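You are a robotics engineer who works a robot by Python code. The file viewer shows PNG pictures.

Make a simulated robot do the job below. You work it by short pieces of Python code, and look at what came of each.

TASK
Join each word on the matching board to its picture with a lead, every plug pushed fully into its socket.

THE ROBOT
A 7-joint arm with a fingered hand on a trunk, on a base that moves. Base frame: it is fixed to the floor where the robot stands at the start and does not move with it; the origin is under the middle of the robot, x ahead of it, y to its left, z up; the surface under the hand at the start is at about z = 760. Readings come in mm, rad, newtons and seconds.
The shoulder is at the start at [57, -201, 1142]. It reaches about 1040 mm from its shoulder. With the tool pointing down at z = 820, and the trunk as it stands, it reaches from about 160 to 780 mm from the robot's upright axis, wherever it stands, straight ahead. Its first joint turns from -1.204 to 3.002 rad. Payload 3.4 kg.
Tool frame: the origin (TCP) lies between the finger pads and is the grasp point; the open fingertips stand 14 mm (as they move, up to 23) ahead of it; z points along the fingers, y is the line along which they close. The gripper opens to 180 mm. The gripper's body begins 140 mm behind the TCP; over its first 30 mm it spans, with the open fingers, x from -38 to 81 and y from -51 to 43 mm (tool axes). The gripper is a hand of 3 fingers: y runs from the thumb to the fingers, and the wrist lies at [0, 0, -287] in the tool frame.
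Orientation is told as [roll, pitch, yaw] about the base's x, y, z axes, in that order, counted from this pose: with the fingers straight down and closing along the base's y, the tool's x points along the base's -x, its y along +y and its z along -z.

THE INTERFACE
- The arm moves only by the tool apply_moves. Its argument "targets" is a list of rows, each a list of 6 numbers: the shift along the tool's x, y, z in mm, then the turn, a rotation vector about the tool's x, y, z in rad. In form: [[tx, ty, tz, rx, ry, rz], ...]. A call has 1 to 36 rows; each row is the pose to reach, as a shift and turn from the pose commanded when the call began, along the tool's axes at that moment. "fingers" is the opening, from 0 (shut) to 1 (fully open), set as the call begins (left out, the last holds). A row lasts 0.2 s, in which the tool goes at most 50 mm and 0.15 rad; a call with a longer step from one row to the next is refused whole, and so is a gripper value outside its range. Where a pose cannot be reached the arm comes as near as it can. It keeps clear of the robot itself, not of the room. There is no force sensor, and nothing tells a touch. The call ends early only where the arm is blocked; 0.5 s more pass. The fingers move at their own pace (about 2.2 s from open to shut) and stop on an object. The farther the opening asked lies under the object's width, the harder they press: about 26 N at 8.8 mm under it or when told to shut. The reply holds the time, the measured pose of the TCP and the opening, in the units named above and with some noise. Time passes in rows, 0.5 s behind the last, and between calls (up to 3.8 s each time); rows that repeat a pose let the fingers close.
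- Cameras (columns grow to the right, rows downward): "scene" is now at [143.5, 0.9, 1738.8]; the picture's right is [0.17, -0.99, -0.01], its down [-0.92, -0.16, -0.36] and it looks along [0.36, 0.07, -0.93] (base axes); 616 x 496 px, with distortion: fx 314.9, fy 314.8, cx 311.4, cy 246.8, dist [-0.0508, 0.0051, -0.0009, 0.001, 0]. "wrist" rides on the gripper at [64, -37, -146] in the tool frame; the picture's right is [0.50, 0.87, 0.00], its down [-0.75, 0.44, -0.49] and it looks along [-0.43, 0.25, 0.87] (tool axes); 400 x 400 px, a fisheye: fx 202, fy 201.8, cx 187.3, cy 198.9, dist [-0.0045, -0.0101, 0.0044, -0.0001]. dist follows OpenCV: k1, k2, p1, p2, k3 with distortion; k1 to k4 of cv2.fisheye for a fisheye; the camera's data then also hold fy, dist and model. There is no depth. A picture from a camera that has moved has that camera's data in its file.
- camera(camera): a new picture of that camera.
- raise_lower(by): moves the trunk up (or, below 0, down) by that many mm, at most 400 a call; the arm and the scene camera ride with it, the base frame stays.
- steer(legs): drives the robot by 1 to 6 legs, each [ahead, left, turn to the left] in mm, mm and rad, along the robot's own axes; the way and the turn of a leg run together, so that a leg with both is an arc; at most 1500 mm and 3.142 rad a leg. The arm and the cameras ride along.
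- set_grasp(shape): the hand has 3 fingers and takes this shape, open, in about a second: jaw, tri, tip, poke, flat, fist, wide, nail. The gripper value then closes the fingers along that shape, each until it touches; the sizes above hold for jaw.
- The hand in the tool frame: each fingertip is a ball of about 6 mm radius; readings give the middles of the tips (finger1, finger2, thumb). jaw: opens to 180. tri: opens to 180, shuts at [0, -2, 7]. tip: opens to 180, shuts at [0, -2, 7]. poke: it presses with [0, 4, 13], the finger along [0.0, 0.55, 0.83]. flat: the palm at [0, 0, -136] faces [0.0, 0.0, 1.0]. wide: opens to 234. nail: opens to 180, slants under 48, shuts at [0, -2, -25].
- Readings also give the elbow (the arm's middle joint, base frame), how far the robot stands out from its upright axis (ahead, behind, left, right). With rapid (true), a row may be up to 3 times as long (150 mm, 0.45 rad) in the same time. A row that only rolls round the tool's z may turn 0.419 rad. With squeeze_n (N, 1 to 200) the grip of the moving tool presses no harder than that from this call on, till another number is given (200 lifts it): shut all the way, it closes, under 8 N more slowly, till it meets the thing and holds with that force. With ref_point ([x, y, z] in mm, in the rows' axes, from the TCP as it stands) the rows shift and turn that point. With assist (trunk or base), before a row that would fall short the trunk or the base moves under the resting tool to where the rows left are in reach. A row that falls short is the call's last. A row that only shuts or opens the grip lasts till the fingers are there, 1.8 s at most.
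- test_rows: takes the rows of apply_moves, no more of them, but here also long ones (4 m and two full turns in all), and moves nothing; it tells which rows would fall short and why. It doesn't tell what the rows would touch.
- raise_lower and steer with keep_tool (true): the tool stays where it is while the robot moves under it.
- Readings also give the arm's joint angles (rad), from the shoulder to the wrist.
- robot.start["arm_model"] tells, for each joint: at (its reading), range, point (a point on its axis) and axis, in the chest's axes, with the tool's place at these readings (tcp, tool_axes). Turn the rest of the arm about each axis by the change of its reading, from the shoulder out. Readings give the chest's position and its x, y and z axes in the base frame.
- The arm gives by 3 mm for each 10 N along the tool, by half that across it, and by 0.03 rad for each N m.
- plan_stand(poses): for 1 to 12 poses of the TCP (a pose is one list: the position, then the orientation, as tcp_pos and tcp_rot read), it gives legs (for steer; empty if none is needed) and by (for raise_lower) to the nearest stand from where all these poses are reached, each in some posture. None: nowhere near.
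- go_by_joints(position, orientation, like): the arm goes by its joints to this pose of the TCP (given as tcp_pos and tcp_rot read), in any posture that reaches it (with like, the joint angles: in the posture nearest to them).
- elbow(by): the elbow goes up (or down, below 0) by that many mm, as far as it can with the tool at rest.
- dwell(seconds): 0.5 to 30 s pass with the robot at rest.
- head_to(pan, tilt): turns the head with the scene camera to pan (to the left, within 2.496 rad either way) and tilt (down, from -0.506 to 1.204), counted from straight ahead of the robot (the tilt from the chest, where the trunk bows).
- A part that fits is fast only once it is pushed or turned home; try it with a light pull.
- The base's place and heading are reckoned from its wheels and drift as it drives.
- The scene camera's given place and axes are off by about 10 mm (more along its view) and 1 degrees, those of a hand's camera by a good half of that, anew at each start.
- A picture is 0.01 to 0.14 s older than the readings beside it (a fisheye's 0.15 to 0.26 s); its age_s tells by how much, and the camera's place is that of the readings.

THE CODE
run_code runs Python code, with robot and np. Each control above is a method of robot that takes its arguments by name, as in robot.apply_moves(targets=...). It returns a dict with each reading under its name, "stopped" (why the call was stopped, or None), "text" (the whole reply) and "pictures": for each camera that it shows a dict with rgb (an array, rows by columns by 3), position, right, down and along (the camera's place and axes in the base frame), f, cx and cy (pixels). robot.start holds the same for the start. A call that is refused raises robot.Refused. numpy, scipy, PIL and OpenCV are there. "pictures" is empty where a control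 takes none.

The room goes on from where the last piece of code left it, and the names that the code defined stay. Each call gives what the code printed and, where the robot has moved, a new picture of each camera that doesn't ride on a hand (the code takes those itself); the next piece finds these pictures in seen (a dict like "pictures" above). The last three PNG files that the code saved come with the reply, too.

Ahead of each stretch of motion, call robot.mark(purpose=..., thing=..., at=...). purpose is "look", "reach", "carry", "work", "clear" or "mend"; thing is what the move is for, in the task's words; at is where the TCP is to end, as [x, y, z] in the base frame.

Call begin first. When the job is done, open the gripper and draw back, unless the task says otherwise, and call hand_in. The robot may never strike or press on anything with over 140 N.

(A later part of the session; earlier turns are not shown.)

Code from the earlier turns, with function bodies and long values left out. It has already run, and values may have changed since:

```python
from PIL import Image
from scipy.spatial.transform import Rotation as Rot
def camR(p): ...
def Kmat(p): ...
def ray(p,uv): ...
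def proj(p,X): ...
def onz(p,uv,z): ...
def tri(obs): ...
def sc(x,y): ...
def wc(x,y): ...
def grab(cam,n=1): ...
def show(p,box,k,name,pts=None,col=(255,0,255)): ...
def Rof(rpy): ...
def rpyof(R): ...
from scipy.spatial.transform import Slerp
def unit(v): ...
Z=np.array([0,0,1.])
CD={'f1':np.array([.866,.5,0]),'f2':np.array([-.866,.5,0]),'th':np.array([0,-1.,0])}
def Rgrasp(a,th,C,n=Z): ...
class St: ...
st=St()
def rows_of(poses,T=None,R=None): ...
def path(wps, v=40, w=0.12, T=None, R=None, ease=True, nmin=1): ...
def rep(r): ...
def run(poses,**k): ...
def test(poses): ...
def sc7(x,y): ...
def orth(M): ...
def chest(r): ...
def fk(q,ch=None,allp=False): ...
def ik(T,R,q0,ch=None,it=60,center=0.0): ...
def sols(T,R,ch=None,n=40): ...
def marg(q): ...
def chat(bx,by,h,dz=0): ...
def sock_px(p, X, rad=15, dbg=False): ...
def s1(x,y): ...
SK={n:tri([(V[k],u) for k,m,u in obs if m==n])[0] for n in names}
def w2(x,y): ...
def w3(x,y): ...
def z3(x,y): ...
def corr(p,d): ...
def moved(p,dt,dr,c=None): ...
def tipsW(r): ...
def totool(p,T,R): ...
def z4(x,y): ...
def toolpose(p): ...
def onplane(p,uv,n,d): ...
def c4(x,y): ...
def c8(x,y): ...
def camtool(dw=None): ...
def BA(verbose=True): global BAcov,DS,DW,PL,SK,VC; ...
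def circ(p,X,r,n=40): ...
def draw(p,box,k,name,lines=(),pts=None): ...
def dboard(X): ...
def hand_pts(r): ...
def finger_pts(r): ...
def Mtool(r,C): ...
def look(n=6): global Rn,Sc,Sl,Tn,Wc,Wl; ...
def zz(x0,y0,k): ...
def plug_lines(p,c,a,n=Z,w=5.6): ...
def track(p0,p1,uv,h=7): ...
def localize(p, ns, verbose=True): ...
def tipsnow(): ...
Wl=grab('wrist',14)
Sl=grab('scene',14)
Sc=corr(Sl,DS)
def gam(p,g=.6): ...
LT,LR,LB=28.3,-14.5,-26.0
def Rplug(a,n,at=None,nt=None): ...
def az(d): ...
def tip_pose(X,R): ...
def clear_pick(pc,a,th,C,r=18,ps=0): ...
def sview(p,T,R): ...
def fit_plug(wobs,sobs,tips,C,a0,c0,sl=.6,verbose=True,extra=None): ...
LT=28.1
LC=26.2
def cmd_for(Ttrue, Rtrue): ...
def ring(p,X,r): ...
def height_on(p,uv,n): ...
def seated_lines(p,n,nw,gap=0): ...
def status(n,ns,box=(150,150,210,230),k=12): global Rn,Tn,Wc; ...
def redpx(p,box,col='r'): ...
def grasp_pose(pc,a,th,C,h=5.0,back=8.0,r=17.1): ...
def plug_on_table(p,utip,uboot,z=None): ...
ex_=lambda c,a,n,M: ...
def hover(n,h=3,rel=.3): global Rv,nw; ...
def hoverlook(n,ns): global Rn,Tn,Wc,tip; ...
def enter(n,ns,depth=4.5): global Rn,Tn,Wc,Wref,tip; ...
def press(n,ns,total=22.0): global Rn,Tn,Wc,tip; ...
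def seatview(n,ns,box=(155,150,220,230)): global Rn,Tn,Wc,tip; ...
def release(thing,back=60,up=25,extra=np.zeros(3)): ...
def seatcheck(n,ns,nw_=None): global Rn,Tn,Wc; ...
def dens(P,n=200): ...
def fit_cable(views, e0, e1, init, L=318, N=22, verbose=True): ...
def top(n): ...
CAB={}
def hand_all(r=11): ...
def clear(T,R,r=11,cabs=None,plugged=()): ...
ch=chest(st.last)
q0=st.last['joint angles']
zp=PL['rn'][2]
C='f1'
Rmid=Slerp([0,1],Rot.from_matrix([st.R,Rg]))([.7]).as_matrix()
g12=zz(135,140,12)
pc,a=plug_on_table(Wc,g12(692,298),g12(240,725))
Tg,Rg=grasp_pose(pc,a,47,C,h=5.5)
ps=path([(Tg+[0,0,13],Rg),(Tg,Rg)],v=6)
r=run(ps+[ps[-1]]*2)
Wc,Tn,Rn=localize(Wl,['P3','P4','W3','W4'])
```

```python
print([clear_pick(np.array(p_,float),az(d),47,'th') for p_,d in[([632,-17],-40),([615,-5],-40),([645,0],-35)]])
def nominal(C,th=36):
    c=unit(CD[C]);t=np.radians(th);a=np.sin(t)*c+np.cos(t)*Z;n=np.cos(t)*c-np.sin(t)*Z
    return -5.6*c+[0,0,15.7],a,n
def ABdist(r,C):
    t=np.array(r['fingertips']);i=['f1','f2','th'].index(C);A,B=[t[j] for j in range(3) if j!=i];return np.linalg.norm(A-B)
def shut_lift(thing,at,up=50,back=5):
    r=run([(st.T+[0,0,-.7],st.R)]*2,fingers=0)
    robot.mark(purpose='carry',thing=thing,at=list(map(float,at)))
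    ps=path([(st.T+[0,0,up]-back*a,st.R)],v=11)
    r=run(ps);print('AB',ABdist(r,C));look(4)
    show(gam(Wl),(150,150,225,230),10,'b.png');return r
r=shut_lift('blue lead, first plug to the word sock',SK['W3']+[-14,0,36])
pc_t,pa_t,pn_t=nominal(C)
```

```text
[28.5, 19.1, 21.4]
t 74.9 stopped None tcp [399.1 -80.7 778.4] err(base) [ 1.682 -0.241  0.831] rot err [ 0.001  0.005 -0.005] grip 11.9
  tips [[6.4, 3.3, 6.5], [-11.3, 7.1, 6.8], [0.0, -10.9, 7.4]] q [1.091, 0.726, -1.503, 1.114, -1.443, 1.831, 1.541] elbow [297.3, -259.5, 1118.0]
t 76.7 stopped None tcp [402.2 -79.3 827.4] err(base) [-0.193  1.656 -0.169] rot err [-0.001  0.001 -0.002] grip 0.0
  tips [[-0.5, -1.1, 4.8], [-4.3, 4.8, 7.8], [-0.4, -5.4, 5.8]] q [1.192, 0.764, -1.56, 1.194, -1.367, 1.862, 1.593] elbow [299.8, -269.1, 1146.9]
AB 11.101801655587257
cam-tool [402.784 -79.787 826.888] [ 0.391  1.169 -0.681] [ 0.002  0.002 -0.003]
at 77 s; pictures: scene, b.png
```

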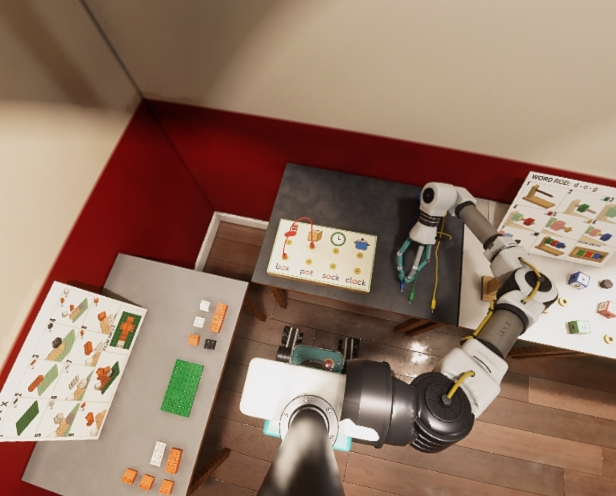

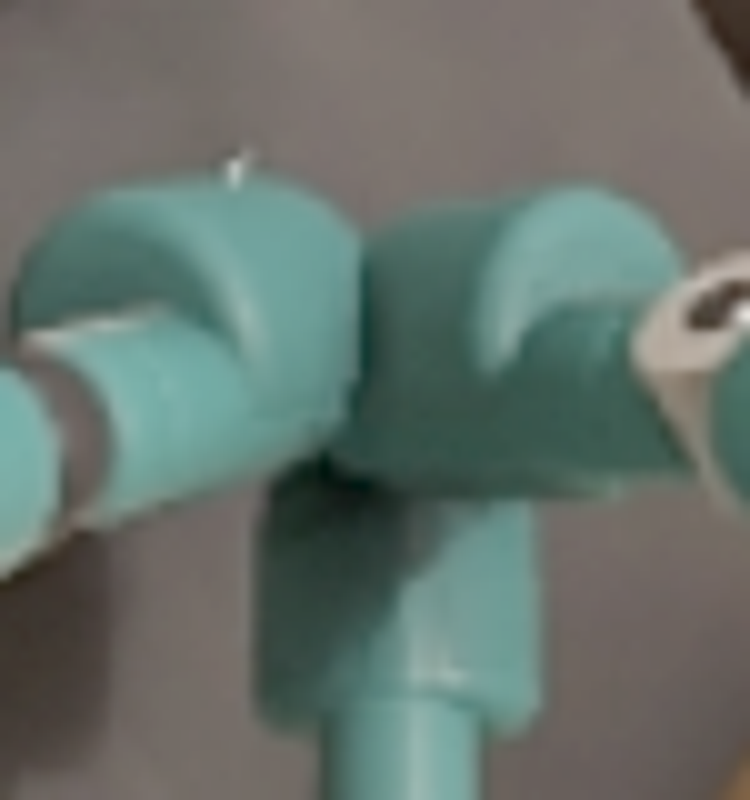

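```python
robot.mark(purpose='mend',thing='blue lead, near plug',at=Tg.tolist())
ps=path([(Tg+[0,0,20],Rg)],v=8)
r=run(ps+[ps[-1]]*4,fingers=22/180)
look(8);Wc,Tn,Rn=localize(Wl,['P3','P4','W3','W4']);print(Tn-st.T)
draw(gam(Wl),(135,140,215,220),12,'a.png',plug_lines(Wc,pc,a))
```

```text
t 78.7 stopped None tcp [397.2 -81.7 799.3] err(base) [-0.218 -1.241  1.031] rot err [-0.001  0.001 -0.002] grip 22.6
  tips [[15.8, 7.6, 7.4], [-15.0, 7.1, 7.5], [0.3, -17.5, 6.4]] q [1.154, 0.752, -1.569, 1.164, -1.386, 1.822, 1.567] elbow [299.2, -270.4, 1133.0]
cam-tool [397.126 -80.796 798.008] [-0.292 -0.337 -0.261] [ 0.002  0.001 -0.002]
loc [-0.643  0.079  0.259 -0.     0.001 -0.001] [-0.05 -0.03 -0.01 -0.04 -0.    0.1   0.09 -0.03]
[-0.935 -0.258 -0.002]
at 79 s; pictures: scene, a.png
```

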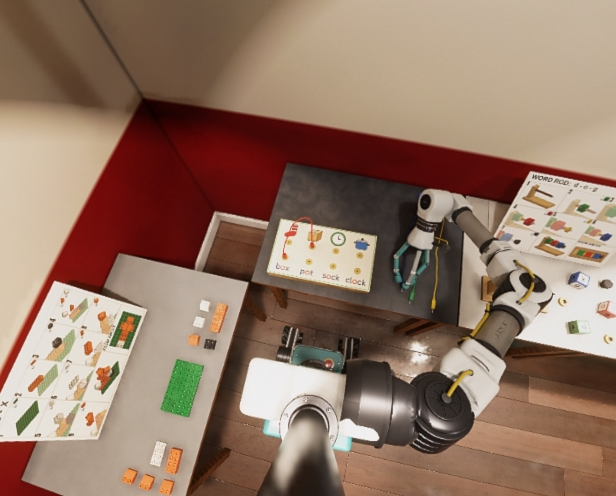

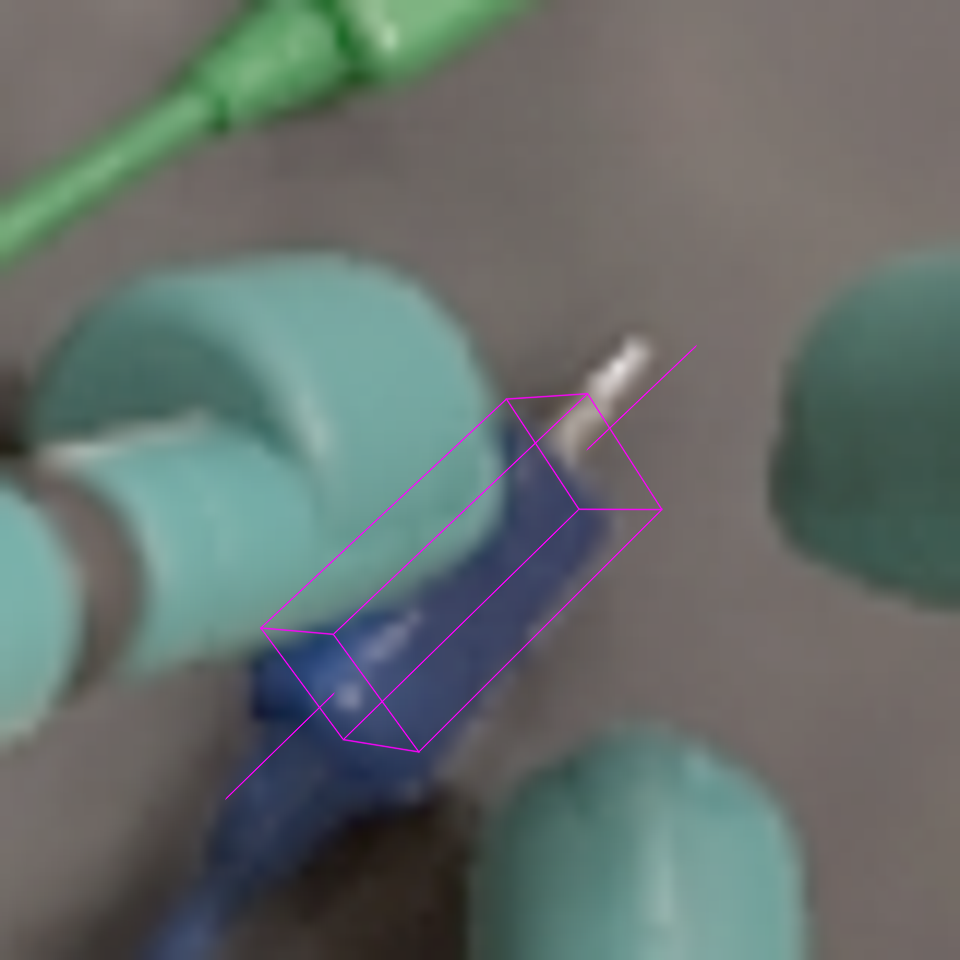

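```python
pc,a=plug_on_table(Wc,g12(648,338),g12(228,872))
Tg,Rg=grasp_pose(pc,a,47,C,h=5.2);print(Tg)
ps=path([(Tg+[0,0,13],Rg),(Tg,Rg)],v=6,w=.06)
r=run(ps+[ps[-1]]*1)
look(4);W_a=Wl
r=run([(st.T+[0,0,-.5],st.R)]*4,fingers=8/180);print('AB',ABdist(r,C))
look(4);Wc,Tn,Rn=localize(Wl,['P3','P4','W4']);print(Tn-st.T);print(Tn+np.array(r['fingertips'])@Rn.T,tipsnow())
Image.fromarray(np.hstack([show(gam(W_a),(155,150,220,230),11,None),draw(gam(Wl),(155,150,220,230),11,None,plug_lines(Wc,pc,a)+[circ(camtool(),np.array(X),5.5) for X in r['fingertips']])])).save('a.png')
```

```text
plug [393.276 -79.381 767.672] az -177.7 len 54.5
[401.097 -79.072 777.969]
t 80.5 stopped None tcp [401.9 -77.9 779.7] err(base) [0.803 1.172 1.731] rot err [ 0.001 -0.    -0.002] grip 22.6
  tips [[15.8, 7.6, 7.4], [-15.0, 7.1, 7.5], [0.3, -17.5, 6.4]] q [1.157, 0.679, -1.606, 1.112, -1.454, 1.831, 1.461] elbow [316.1, -244.3, 1125.0]
cam-tool [400.604 -78.306 777.187] [-0.493  0.766 -0.782] [-0.     0.    -0.002]
t 82.3 stopped None tcp [400.6 -78.  779.6] err(base) [-0.497  1.072  2.131] rot err [-0.002  0.004 -0.002] grip 15.6
  tips [[1.2, 0.9, 1.5], [-8.8, 6.7, 6.4], [0.3, -10.3, 4.5]] q [1.157, 0.677, -1.606, 1.108, -1.452, 1.834, 1.459] elbow [316.1, -244.3, 1125.0]
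AB 19.37575804968673
cam-tool [399.961 -78.625 778.541] [-1.136  0.447  1.072] [-0.001  0.004 -0.001]
loc [ 0.373  0.621  0.404 -0.     0.    -0.001] [-0.05 -0.02  0.01 -0.03  0.04  0.06]
[-0.763  1.067  1.475]
[[398.216 -77.906 778.872]
 [398.673 -67.863 771.351]
 [401.158 -87.054 772.322]] [[  0.971   0.739   1.77 ]
 [ -7.819   7.202   5.89 ]
 [ -0.282 -10.505   5.088]]
at 82 s; pictures: scene, a.png
```

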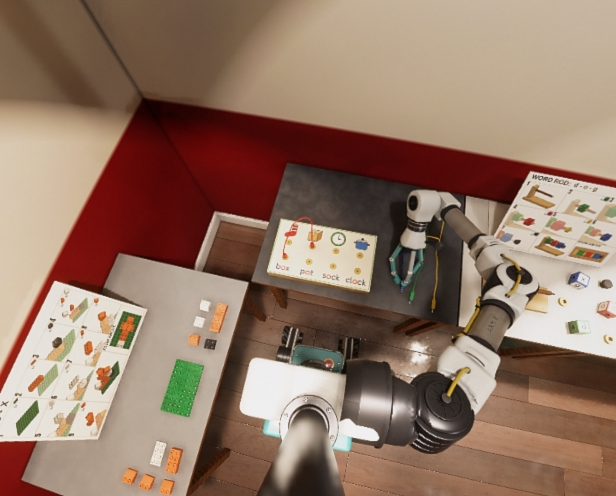

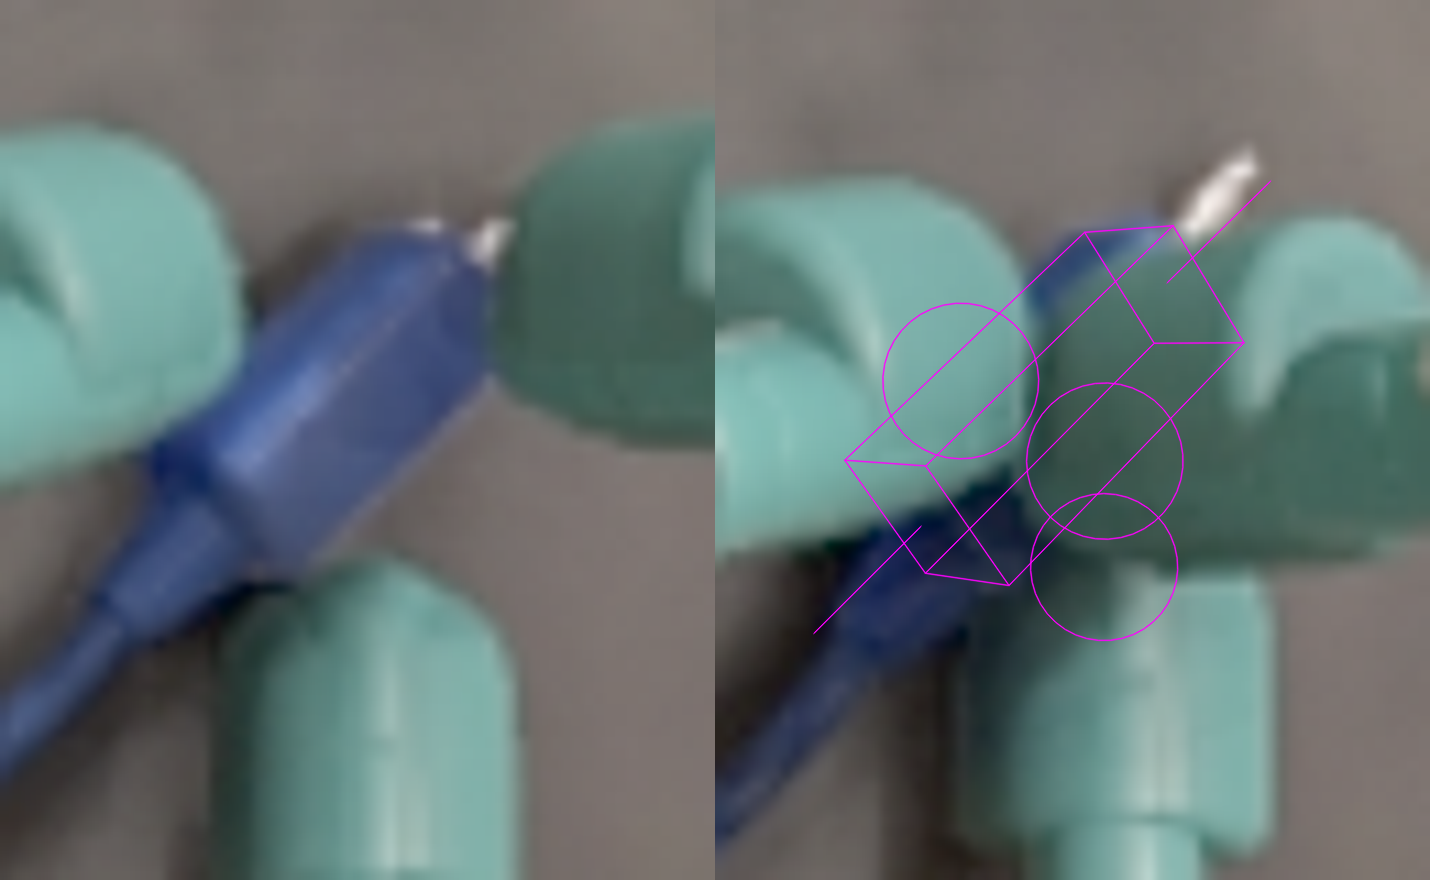

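```python
r=run([(st.T,st.R)]*4,fingers=0,squeeze_n=14);print('AB',ABdist(r,C))
look(4);Wc,Tn,Rn=localize(Wl,['P3','P4','W4']);print(Tn-st.T);print(Tn+np.array(r['fingertips'])@Rn.T,tipsnow())
draw(gam(Wl),(155,150,220,230),11,'a.png',plug_lines(Wc,pc,a)+[circ(camtool(),np.array(X),5.5) for X in r['fingertips']])
```

```text
t 83.4 stopped None tcp [400.8 -77.9 779.7] err(base) [-0.297  1.172  2.231] rot err [-0.002  0.001 -0.001] grip 15.5
  tips [[1.8, 1.2, 2.7], [-8.4, 6.1, 5.5], [-0.2, -11.2, 6.5]] q [1.157, 0.677, -1.606, 1.108, -1.452, 1.834, 1.459] elbow [316.1, -244.3, 1125.0]
AB 19.171071957509312
cam-tool [400.215 -78.508 778.618] [-0.882  0.564  1.149] [-0.     0.003 -0.   ]
loc [ 0.515  0.657  0.305 -0.     0.    -0.001] [-0.03 -0.01  0.01 -0.03  0.03  0.07]
[-0.367  1.221  1.454]
[[397.306 -77.844 778.433]
 [399.678 -68.402 772.022]
 [400.861 -87.452 770.233]] [[  2.197   1.538   3.133]
 [ -9.023   6.462   5.939]
 [  0.177 -12.548   5.873]]
at 83 s; pictures: scene, a.png
```

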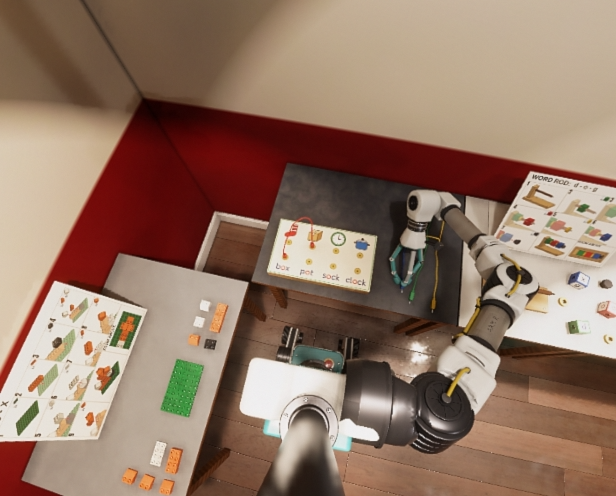

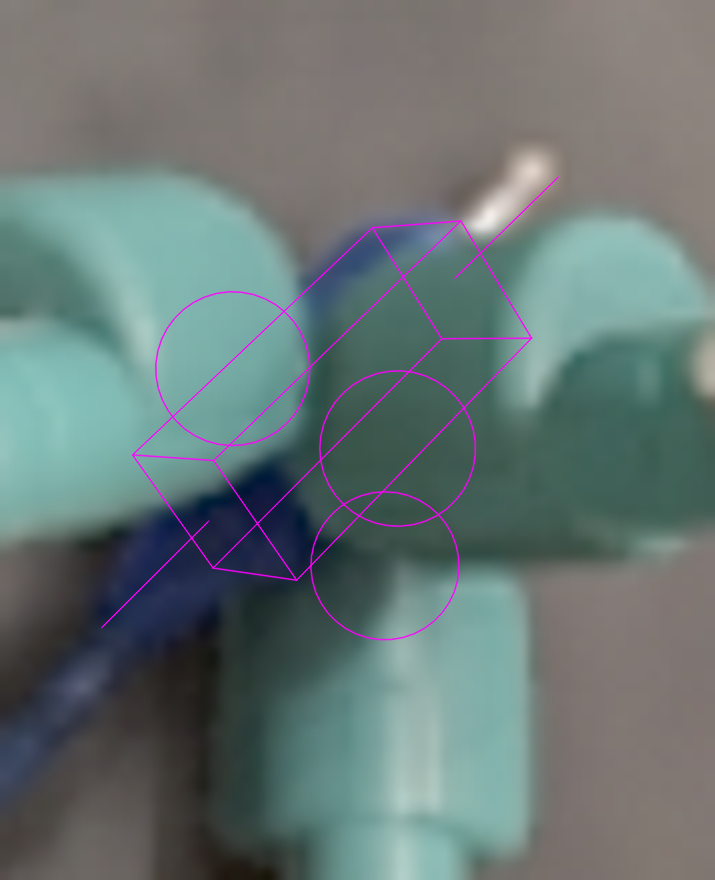

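```python
robot.mark(purpose='carry',thing='blue lead, first plug to the word sock',at=(SK['W3']+[-14,0,36]).tolist())
ps=path([(st.T+[0,0,10],st.R)],v=3.5,ease=False)+path([(st.T+[3,3,45],st.R)],v=10,T=st.T+[0,0,10])
r=run(ps+[ps[-1]]*2);print('AB',ABdist(r,C));look(10);print(tipsnow())
show(gam(Wl),(150,150,225,230),12,'a.png');show(Sl,(390,262,426,298),20,'b.png')
```

```text
t 86.0 stopped None tcp [404.4 -77.7 823.1] err(base) [ 0.303 -1.628  0.631] rot err [-0.001  0.001 -0.003] grip 14.0
  tips [[2.3, 0.8, 4.3], [-8.4, 6.1, 5.5], [-0.2, -11.2, 6.5]] q [1.253, 0.714, -1.66, 1.192, -1.379, 1.857, 1.508] elbow [318.8, -254.7, 1154.0]
AB 19.171071957509312
cam-tool [405.12  -78.076 822.532] [ 1.022 -2.004  0.063] [-0.001 -0.001 -0.003]
[[  1.607   1.197   3.865]
 [ -8.498   5.611   5.966]
 [  0.177 -12.548   5.873]]
at 86 s; pictures: scene, a.png, b.png
```

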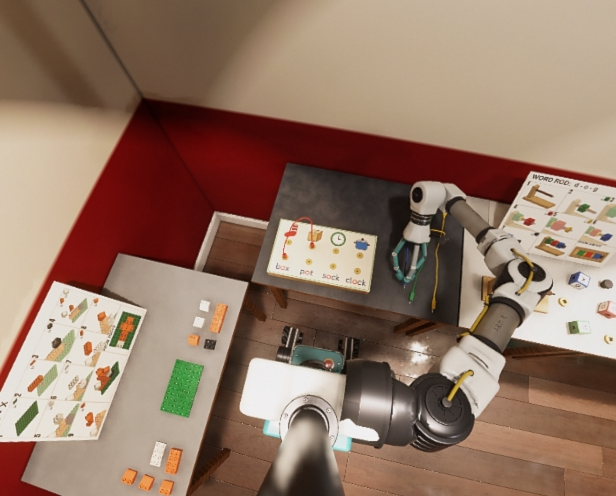

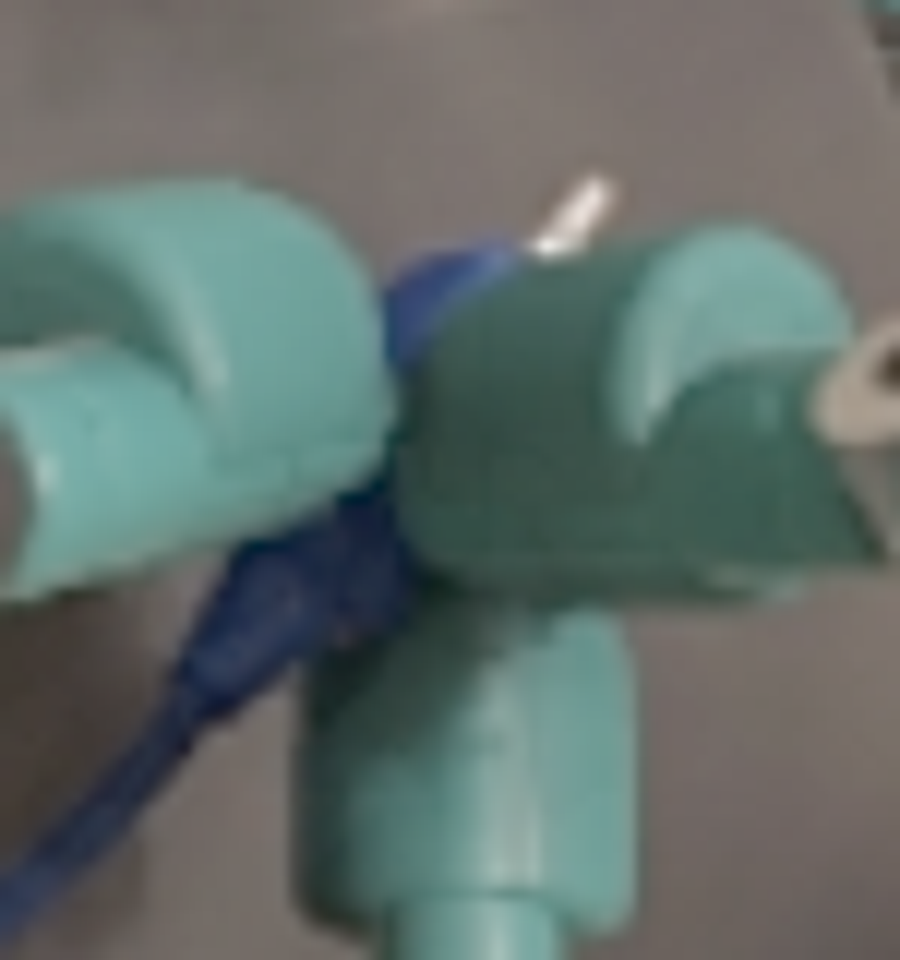

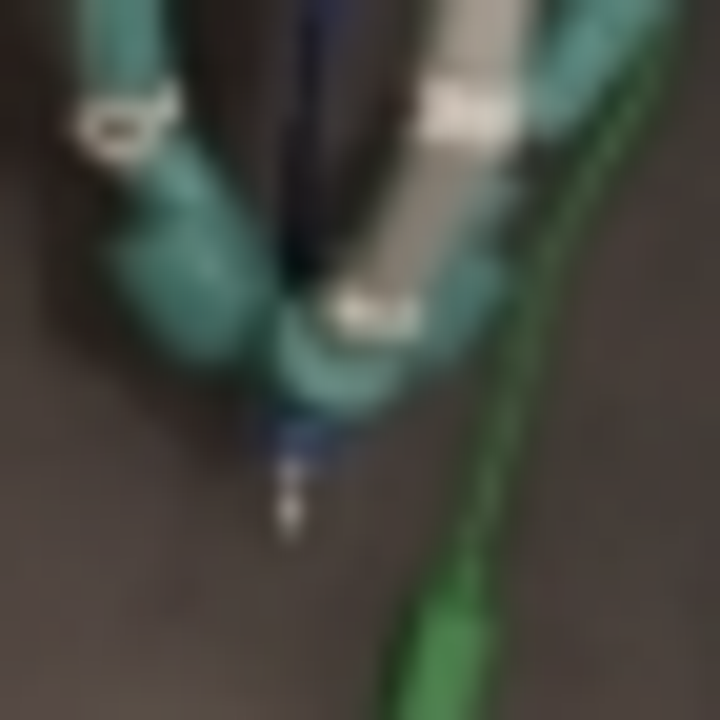

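```python
k12=zz(150,150,12);ex_=lambda c,a,n,M:[((M-c)@n-4.3)/1.5]
tp=(np.array(r['fingertips'])+tipsnow())/2
pc_t,pa_t,pn_t=fit_plug([(LC,k12(594,196),.4),(LB,k12(195,702),.5)],[(totool(Sc,Tn,Rn),LT,zz(390,262,20)(290,543),.5)],tp,C,pa_t,pc_t,extra=ex_)
Rv=Rplug(-Z,az(187))
Rh=Slerp([0,1],Rot.from_matrix([st.R,Rv]))([.45,.85]).as_matrix()
ps=path([tip_pose([395,0,842],Rh[0]),tip_pose([410,100,835],Rh[1]),tip_pose(SK['W3']+[0,0,18],Rv)],v=28,w=.11)
print(len(ps),[min(clear(T,R,plugged=['W1','P2']).values()) for T,R in ps[-4:]]);t=test(ps+[tip_pose(SK['W3']-[0,0,20],Rv)])
def arrive():
    look(10)
    Image.fromarray(np.hstack([show(gam(Wl),(150,140,225,220),10,None),draw(gam(Wl),(150,140,225,220),10,None,plug_lines(camtool(),pc_t,pa_t,pn_t))])).save('a.png');show(Sl,(250,150,460,330),6,'c.png');show(Wl,(0,0,400,400),3,'b.png')
if 'every row' in t['text']:
    r=run(ps+[ps[-1]]*4);arrive()
```

```text
c [-3.289 -2.484 16.54 ] a [0.587 0.266 0.765] theta 40.1 skew -1.7 tip [13.209  4.988 38.024] sd [0.534 0.4   0.934] res [-0.   0.   0.6  0.4 -0.5  2.2 -0.7  0.1 -0.3  1.1]
pinch along,up -8.8 6.0 C along,up -5.5 12.8 AB 19.6
15 [133, 112, 90, 80]
every row is in reach
fingertips at the last pose, as now bent (base frame): [[394.0, 170.0, 813.0], [400.0, 180.0, 817.0], [402.0, 160.0, 816.0]]
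t 90.0 stopped None tcp [391.4 170.5 854.7] err(base) [-1.842  0.426 -1.135] rot err [ 0.004 -0.001  0.002] grip 15.4
  tips [[2.7, 1.2, 4.3], [-8.4, 6.1, 5.5], [-0.6, -11.8, 4.6]] q [1.189, 0.473, -1.714, 2.396, -2.754, 1.761, 2.869] elbow [352.5, -176.2, 1117.9]
cam-tool [391.638 171.484 853.974] [-1.604  1.411 -1.861] [ 0.006 -0.001  0.001]
at 90 s; pictures: scene, a.png, c.png, b.png
```

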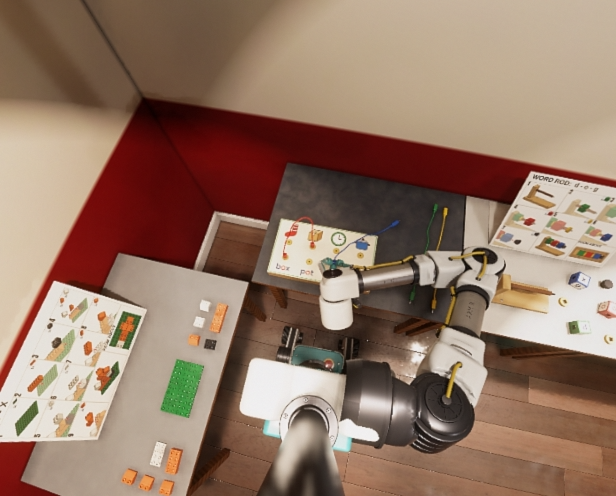

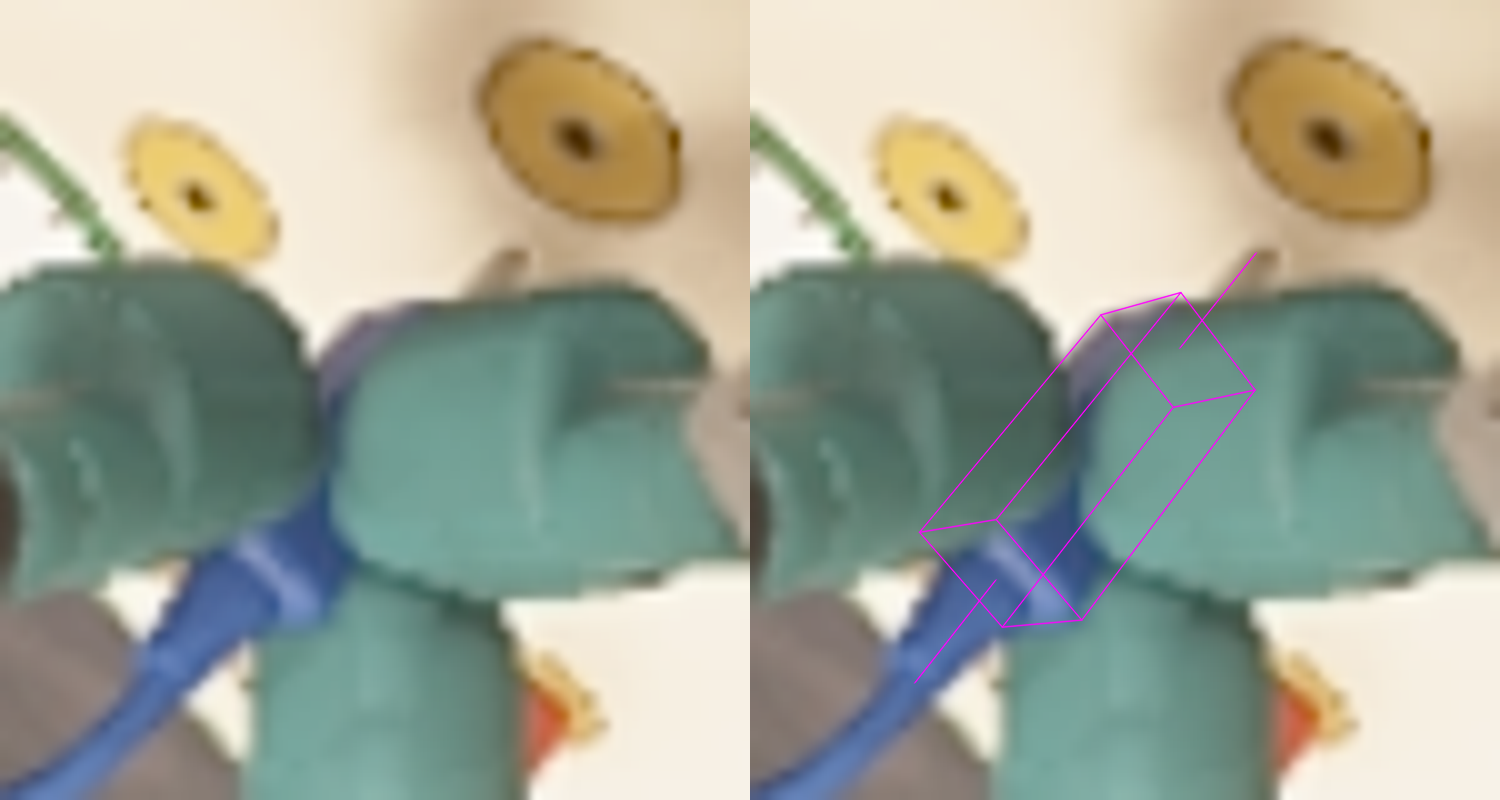

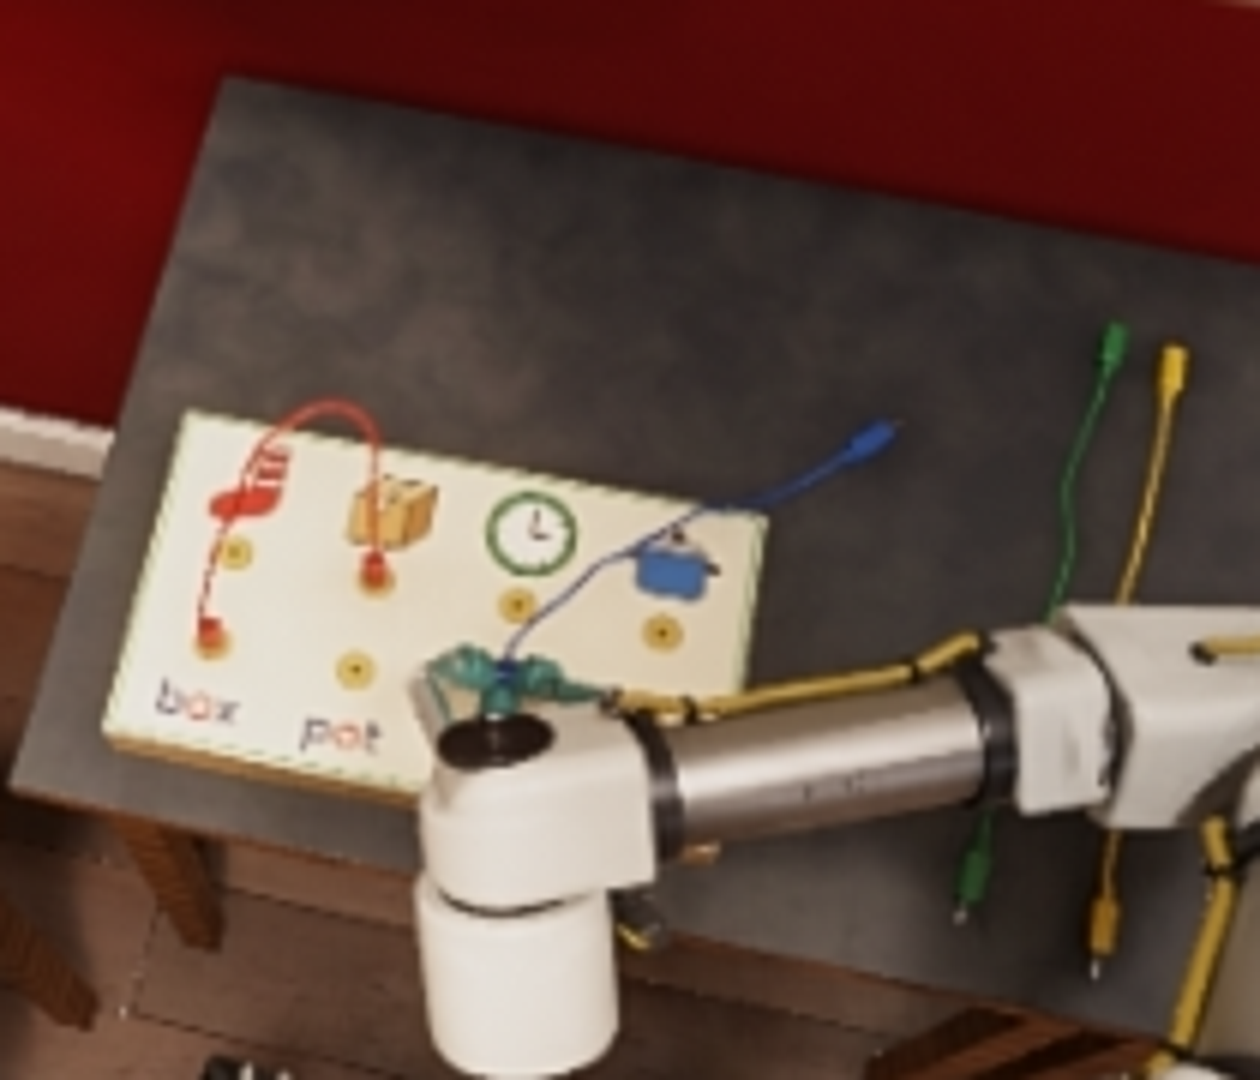

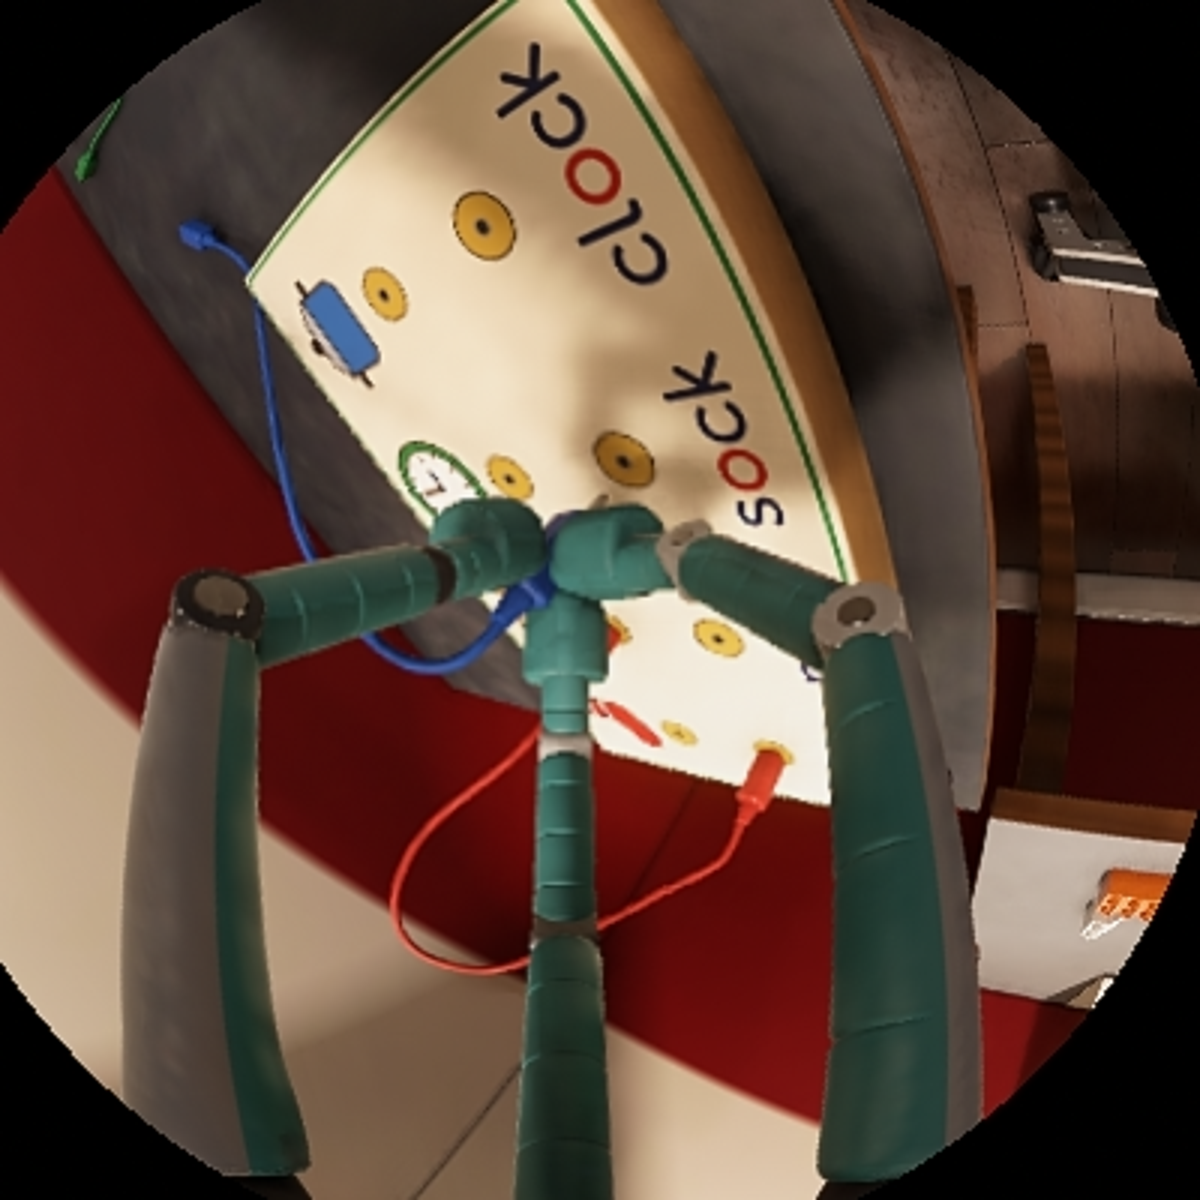

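```python
Wc,Tn,Rn=localize(Wl,['P4','W2','W3','W4']);print(Tn-st.T)
k10=zz(150,140,10);tp=(np.array(r['fingertips'])+tipsnow())/2
pc_t,pa_t,pn_t=fit_plug([(LC,k10(510,268),.4),(LB,k10(160,672),.5)],[],tp,C,pa_t,pc_t,extra=ex_)
tip=Tn+Rn@(pc_t+LT*pa_t);print('tip',tip-SK['W3'],'axis',Rn@pa_t)
robot.mark(purpose='work',thing='blue lead, first plug into the socket of sock',at=tip_pose(SK['W3']-[0,0,13],Rv)[0].tolist())
ps=path([hover('W3')],v=6)
r=run(ps+[ps[-1]]*3)
hoverlook('W3',['P4','W2','W4'])
```

```text
loc [ 1.283 -0.182  0.457 -0.001 -0.     0.001] [ 0.03  0.04 -0.02 -0.01  0.05 -0.03 -0.07  0.  ]
[-0.321  1.228 -1.404]
c [-2.357 -2.319 15.669] a [0.583 0.3   0.755] theta 41.0 skew 3.1 tip [14.034  6.114 36.878] sd [0.562 0.421 1.032] res [-0.   0.1  0.   0.2  0.2 -0.6  0.5  0.7]
pinch along,up -9.2 5.4 C along,up -4.7 12.5 AB 19.8
tip [-2.034  1.915 16.705] axis [-0.018  0.036 -0.999]
t 91.5 stopped None tcp [395.2 169.6 839.3] err(base) [ 0.817 -0.772 -1.657] rot err [0.004 0.002 0.001] grip 15.3
  tips [[2.7, 1.2, 4.3], [-8.4, 6.1, 5.5], [-0.6, -11.8, 4.6]] q [1.169, 0.449, -1.747, 2.36, -2.796, 1.778, 2.857] elbow [353.2, -169.8, 1107.5]
cam-tool [394.053 171.038 839.54 ] [-0.329  0.666 -1.417] [0.002 0.004 0.002]
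loc [ 0.946 -0.233 -0.484 -0.     0.     0.   ] [ 0.04  0.02 -0.02 -0.02 -0.02 -0.01]
off [ 0.617  0.433 -1.901] tip [ 0.545 -0.054  1.464] axis [-0.004 -0.003 -1.   ]
box (183, 147, 223, 187)
at 92 s; pictures: scene, a.png
```

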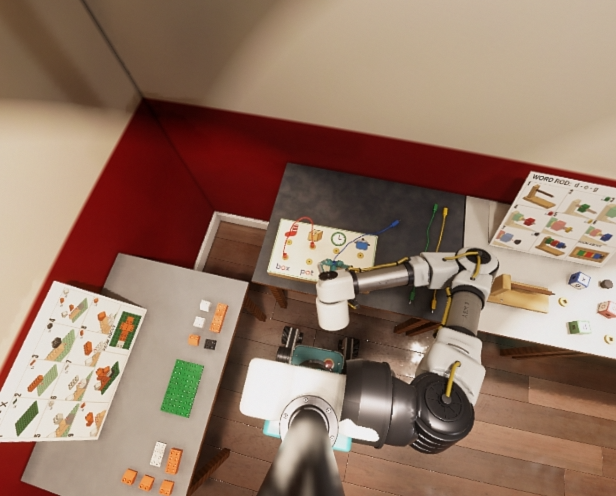

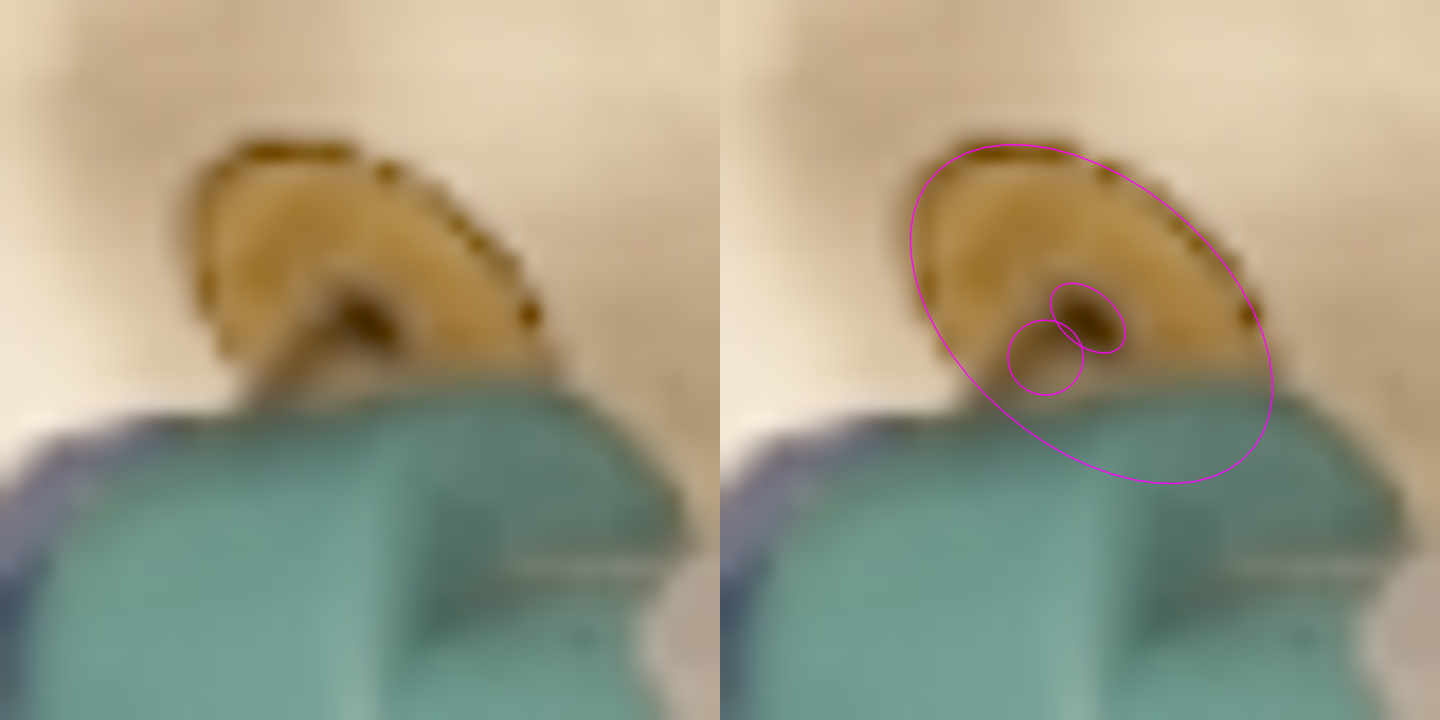

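```python
r=enter('W3',['P4','W2','W4'],depth=5)
```

```text
t 93.2 stopped None tcp [393.1 171.5 834.7] err(base) [-0.738  1.074  0.207] rot err [0.005 0.003 0.002] grip 15.3
  tips [[2.7, 1.2, 4.3], [-8.4, 6.1, 5.5], [-0.6, -11.8, 4.6]] q [1.161, 0.449, -1.754, 2.354, -2.81, 1.772, 2.859] elbow [353.6, -168.3, 1102.0]
cam-tool [392.731 171.368 834.949] [-1.107  0.942  0.456] [0.004 0.002 0.002]
loc [ 1.445 -0.525 -0.807 -0.001  0.     0.   ] [ 0.06  0.03 -0.01 -0.04 -0.04 -0.01]
off [ 0.338  0.417 -0.351] tip (if not slipped) [-0.235  0.061 -3.436] axis [-0.003 -0.001 -1.   ]
at 93 s; pictures: scene, a.png
```

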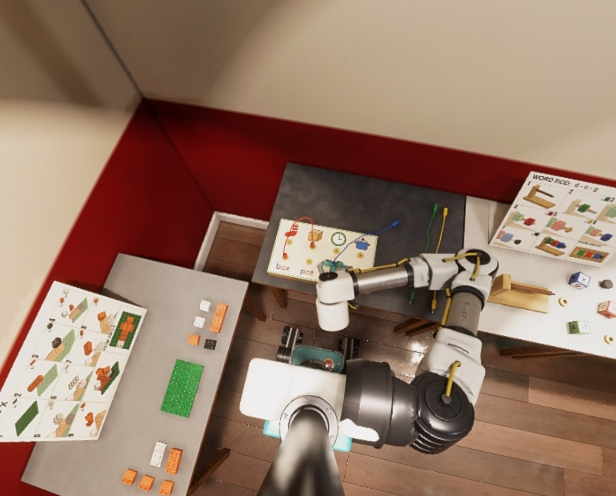

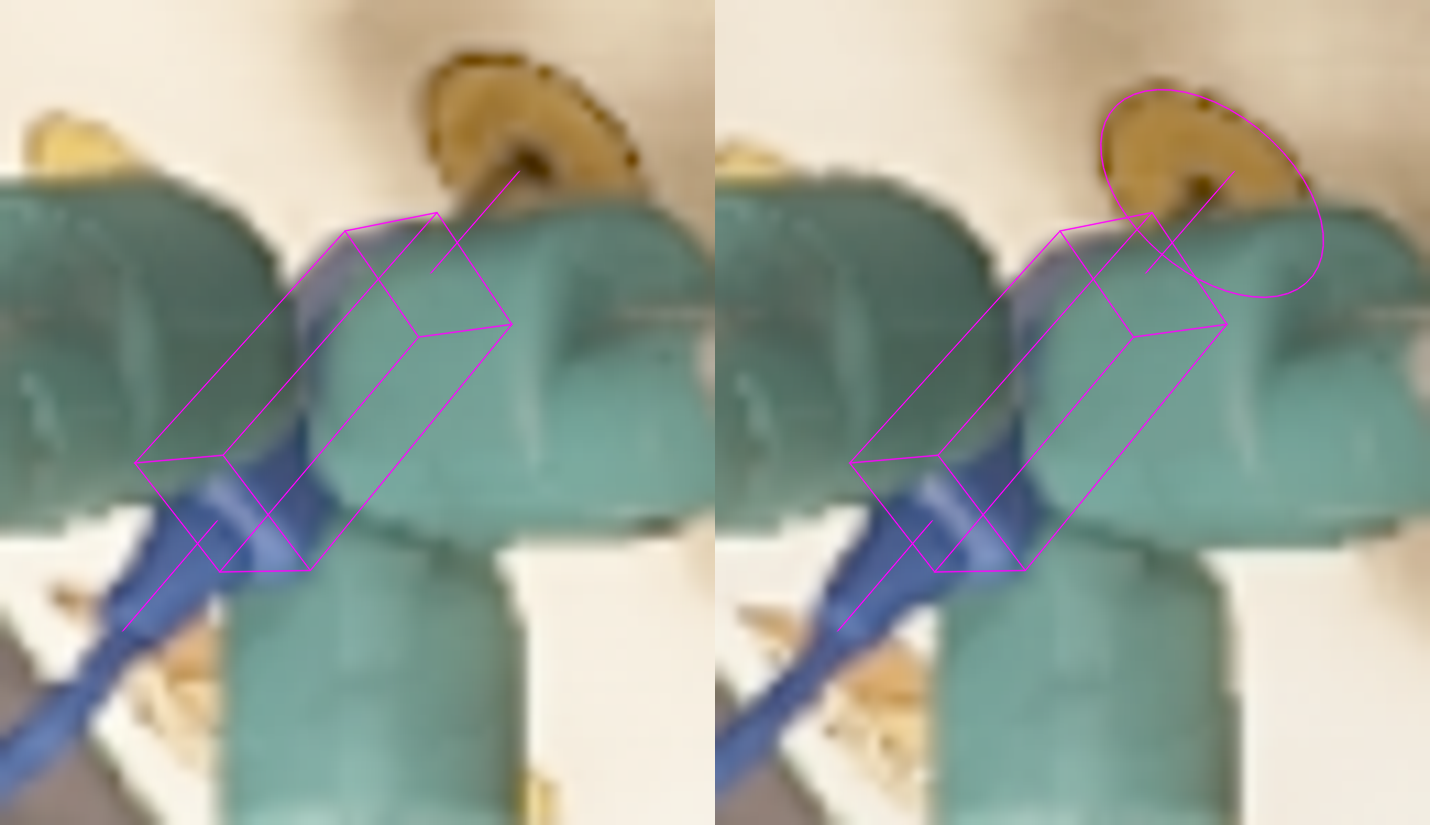

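```python
test([(st.T-[0,0,20],st.R)])
r=press('W3',['P4','W2','W4'])
```

```text
every row is in reach
fingertips at the last pose, as now bent (base frame): [[394.0, 170.0, 809.0], [401.0, 180.0, 813.0], [402.0, 160.0, 814.0]]
t 96.3 stopped None tcp [393.  171.6 822.4] err(base) [-2.275  1.11   6.471] rot err [ 0.007 -0.005  0.005] grip 16.1
  tips [[2.7, 1.2, 4.3], [-10.3, 5.0, 6.1], [-0.6, -11.8, 4.6]] q [1.15, 0.45, -1.787, 2.334, -2.845, 1.745, 2.871] elbow [350.1, -168.2, 1100.0]
cam-tool [392.648 171.205 821.053] [-2.627  0.716  5.124] [ 0.004 -0.006  0.003]
loc [ 1.999 -0.304 -0.742  0.     0.001 -0.   ] [ 0.09  0.   -0.04 -0.02 -0.04 -0.  ]
off [-0.628  0.411  4.382] tip (if not slipped) [  0.536   0.166 -17.166] axis [ 0.005 -0.    -1.   ]
at 96 s; pictures: scene, a.png
```

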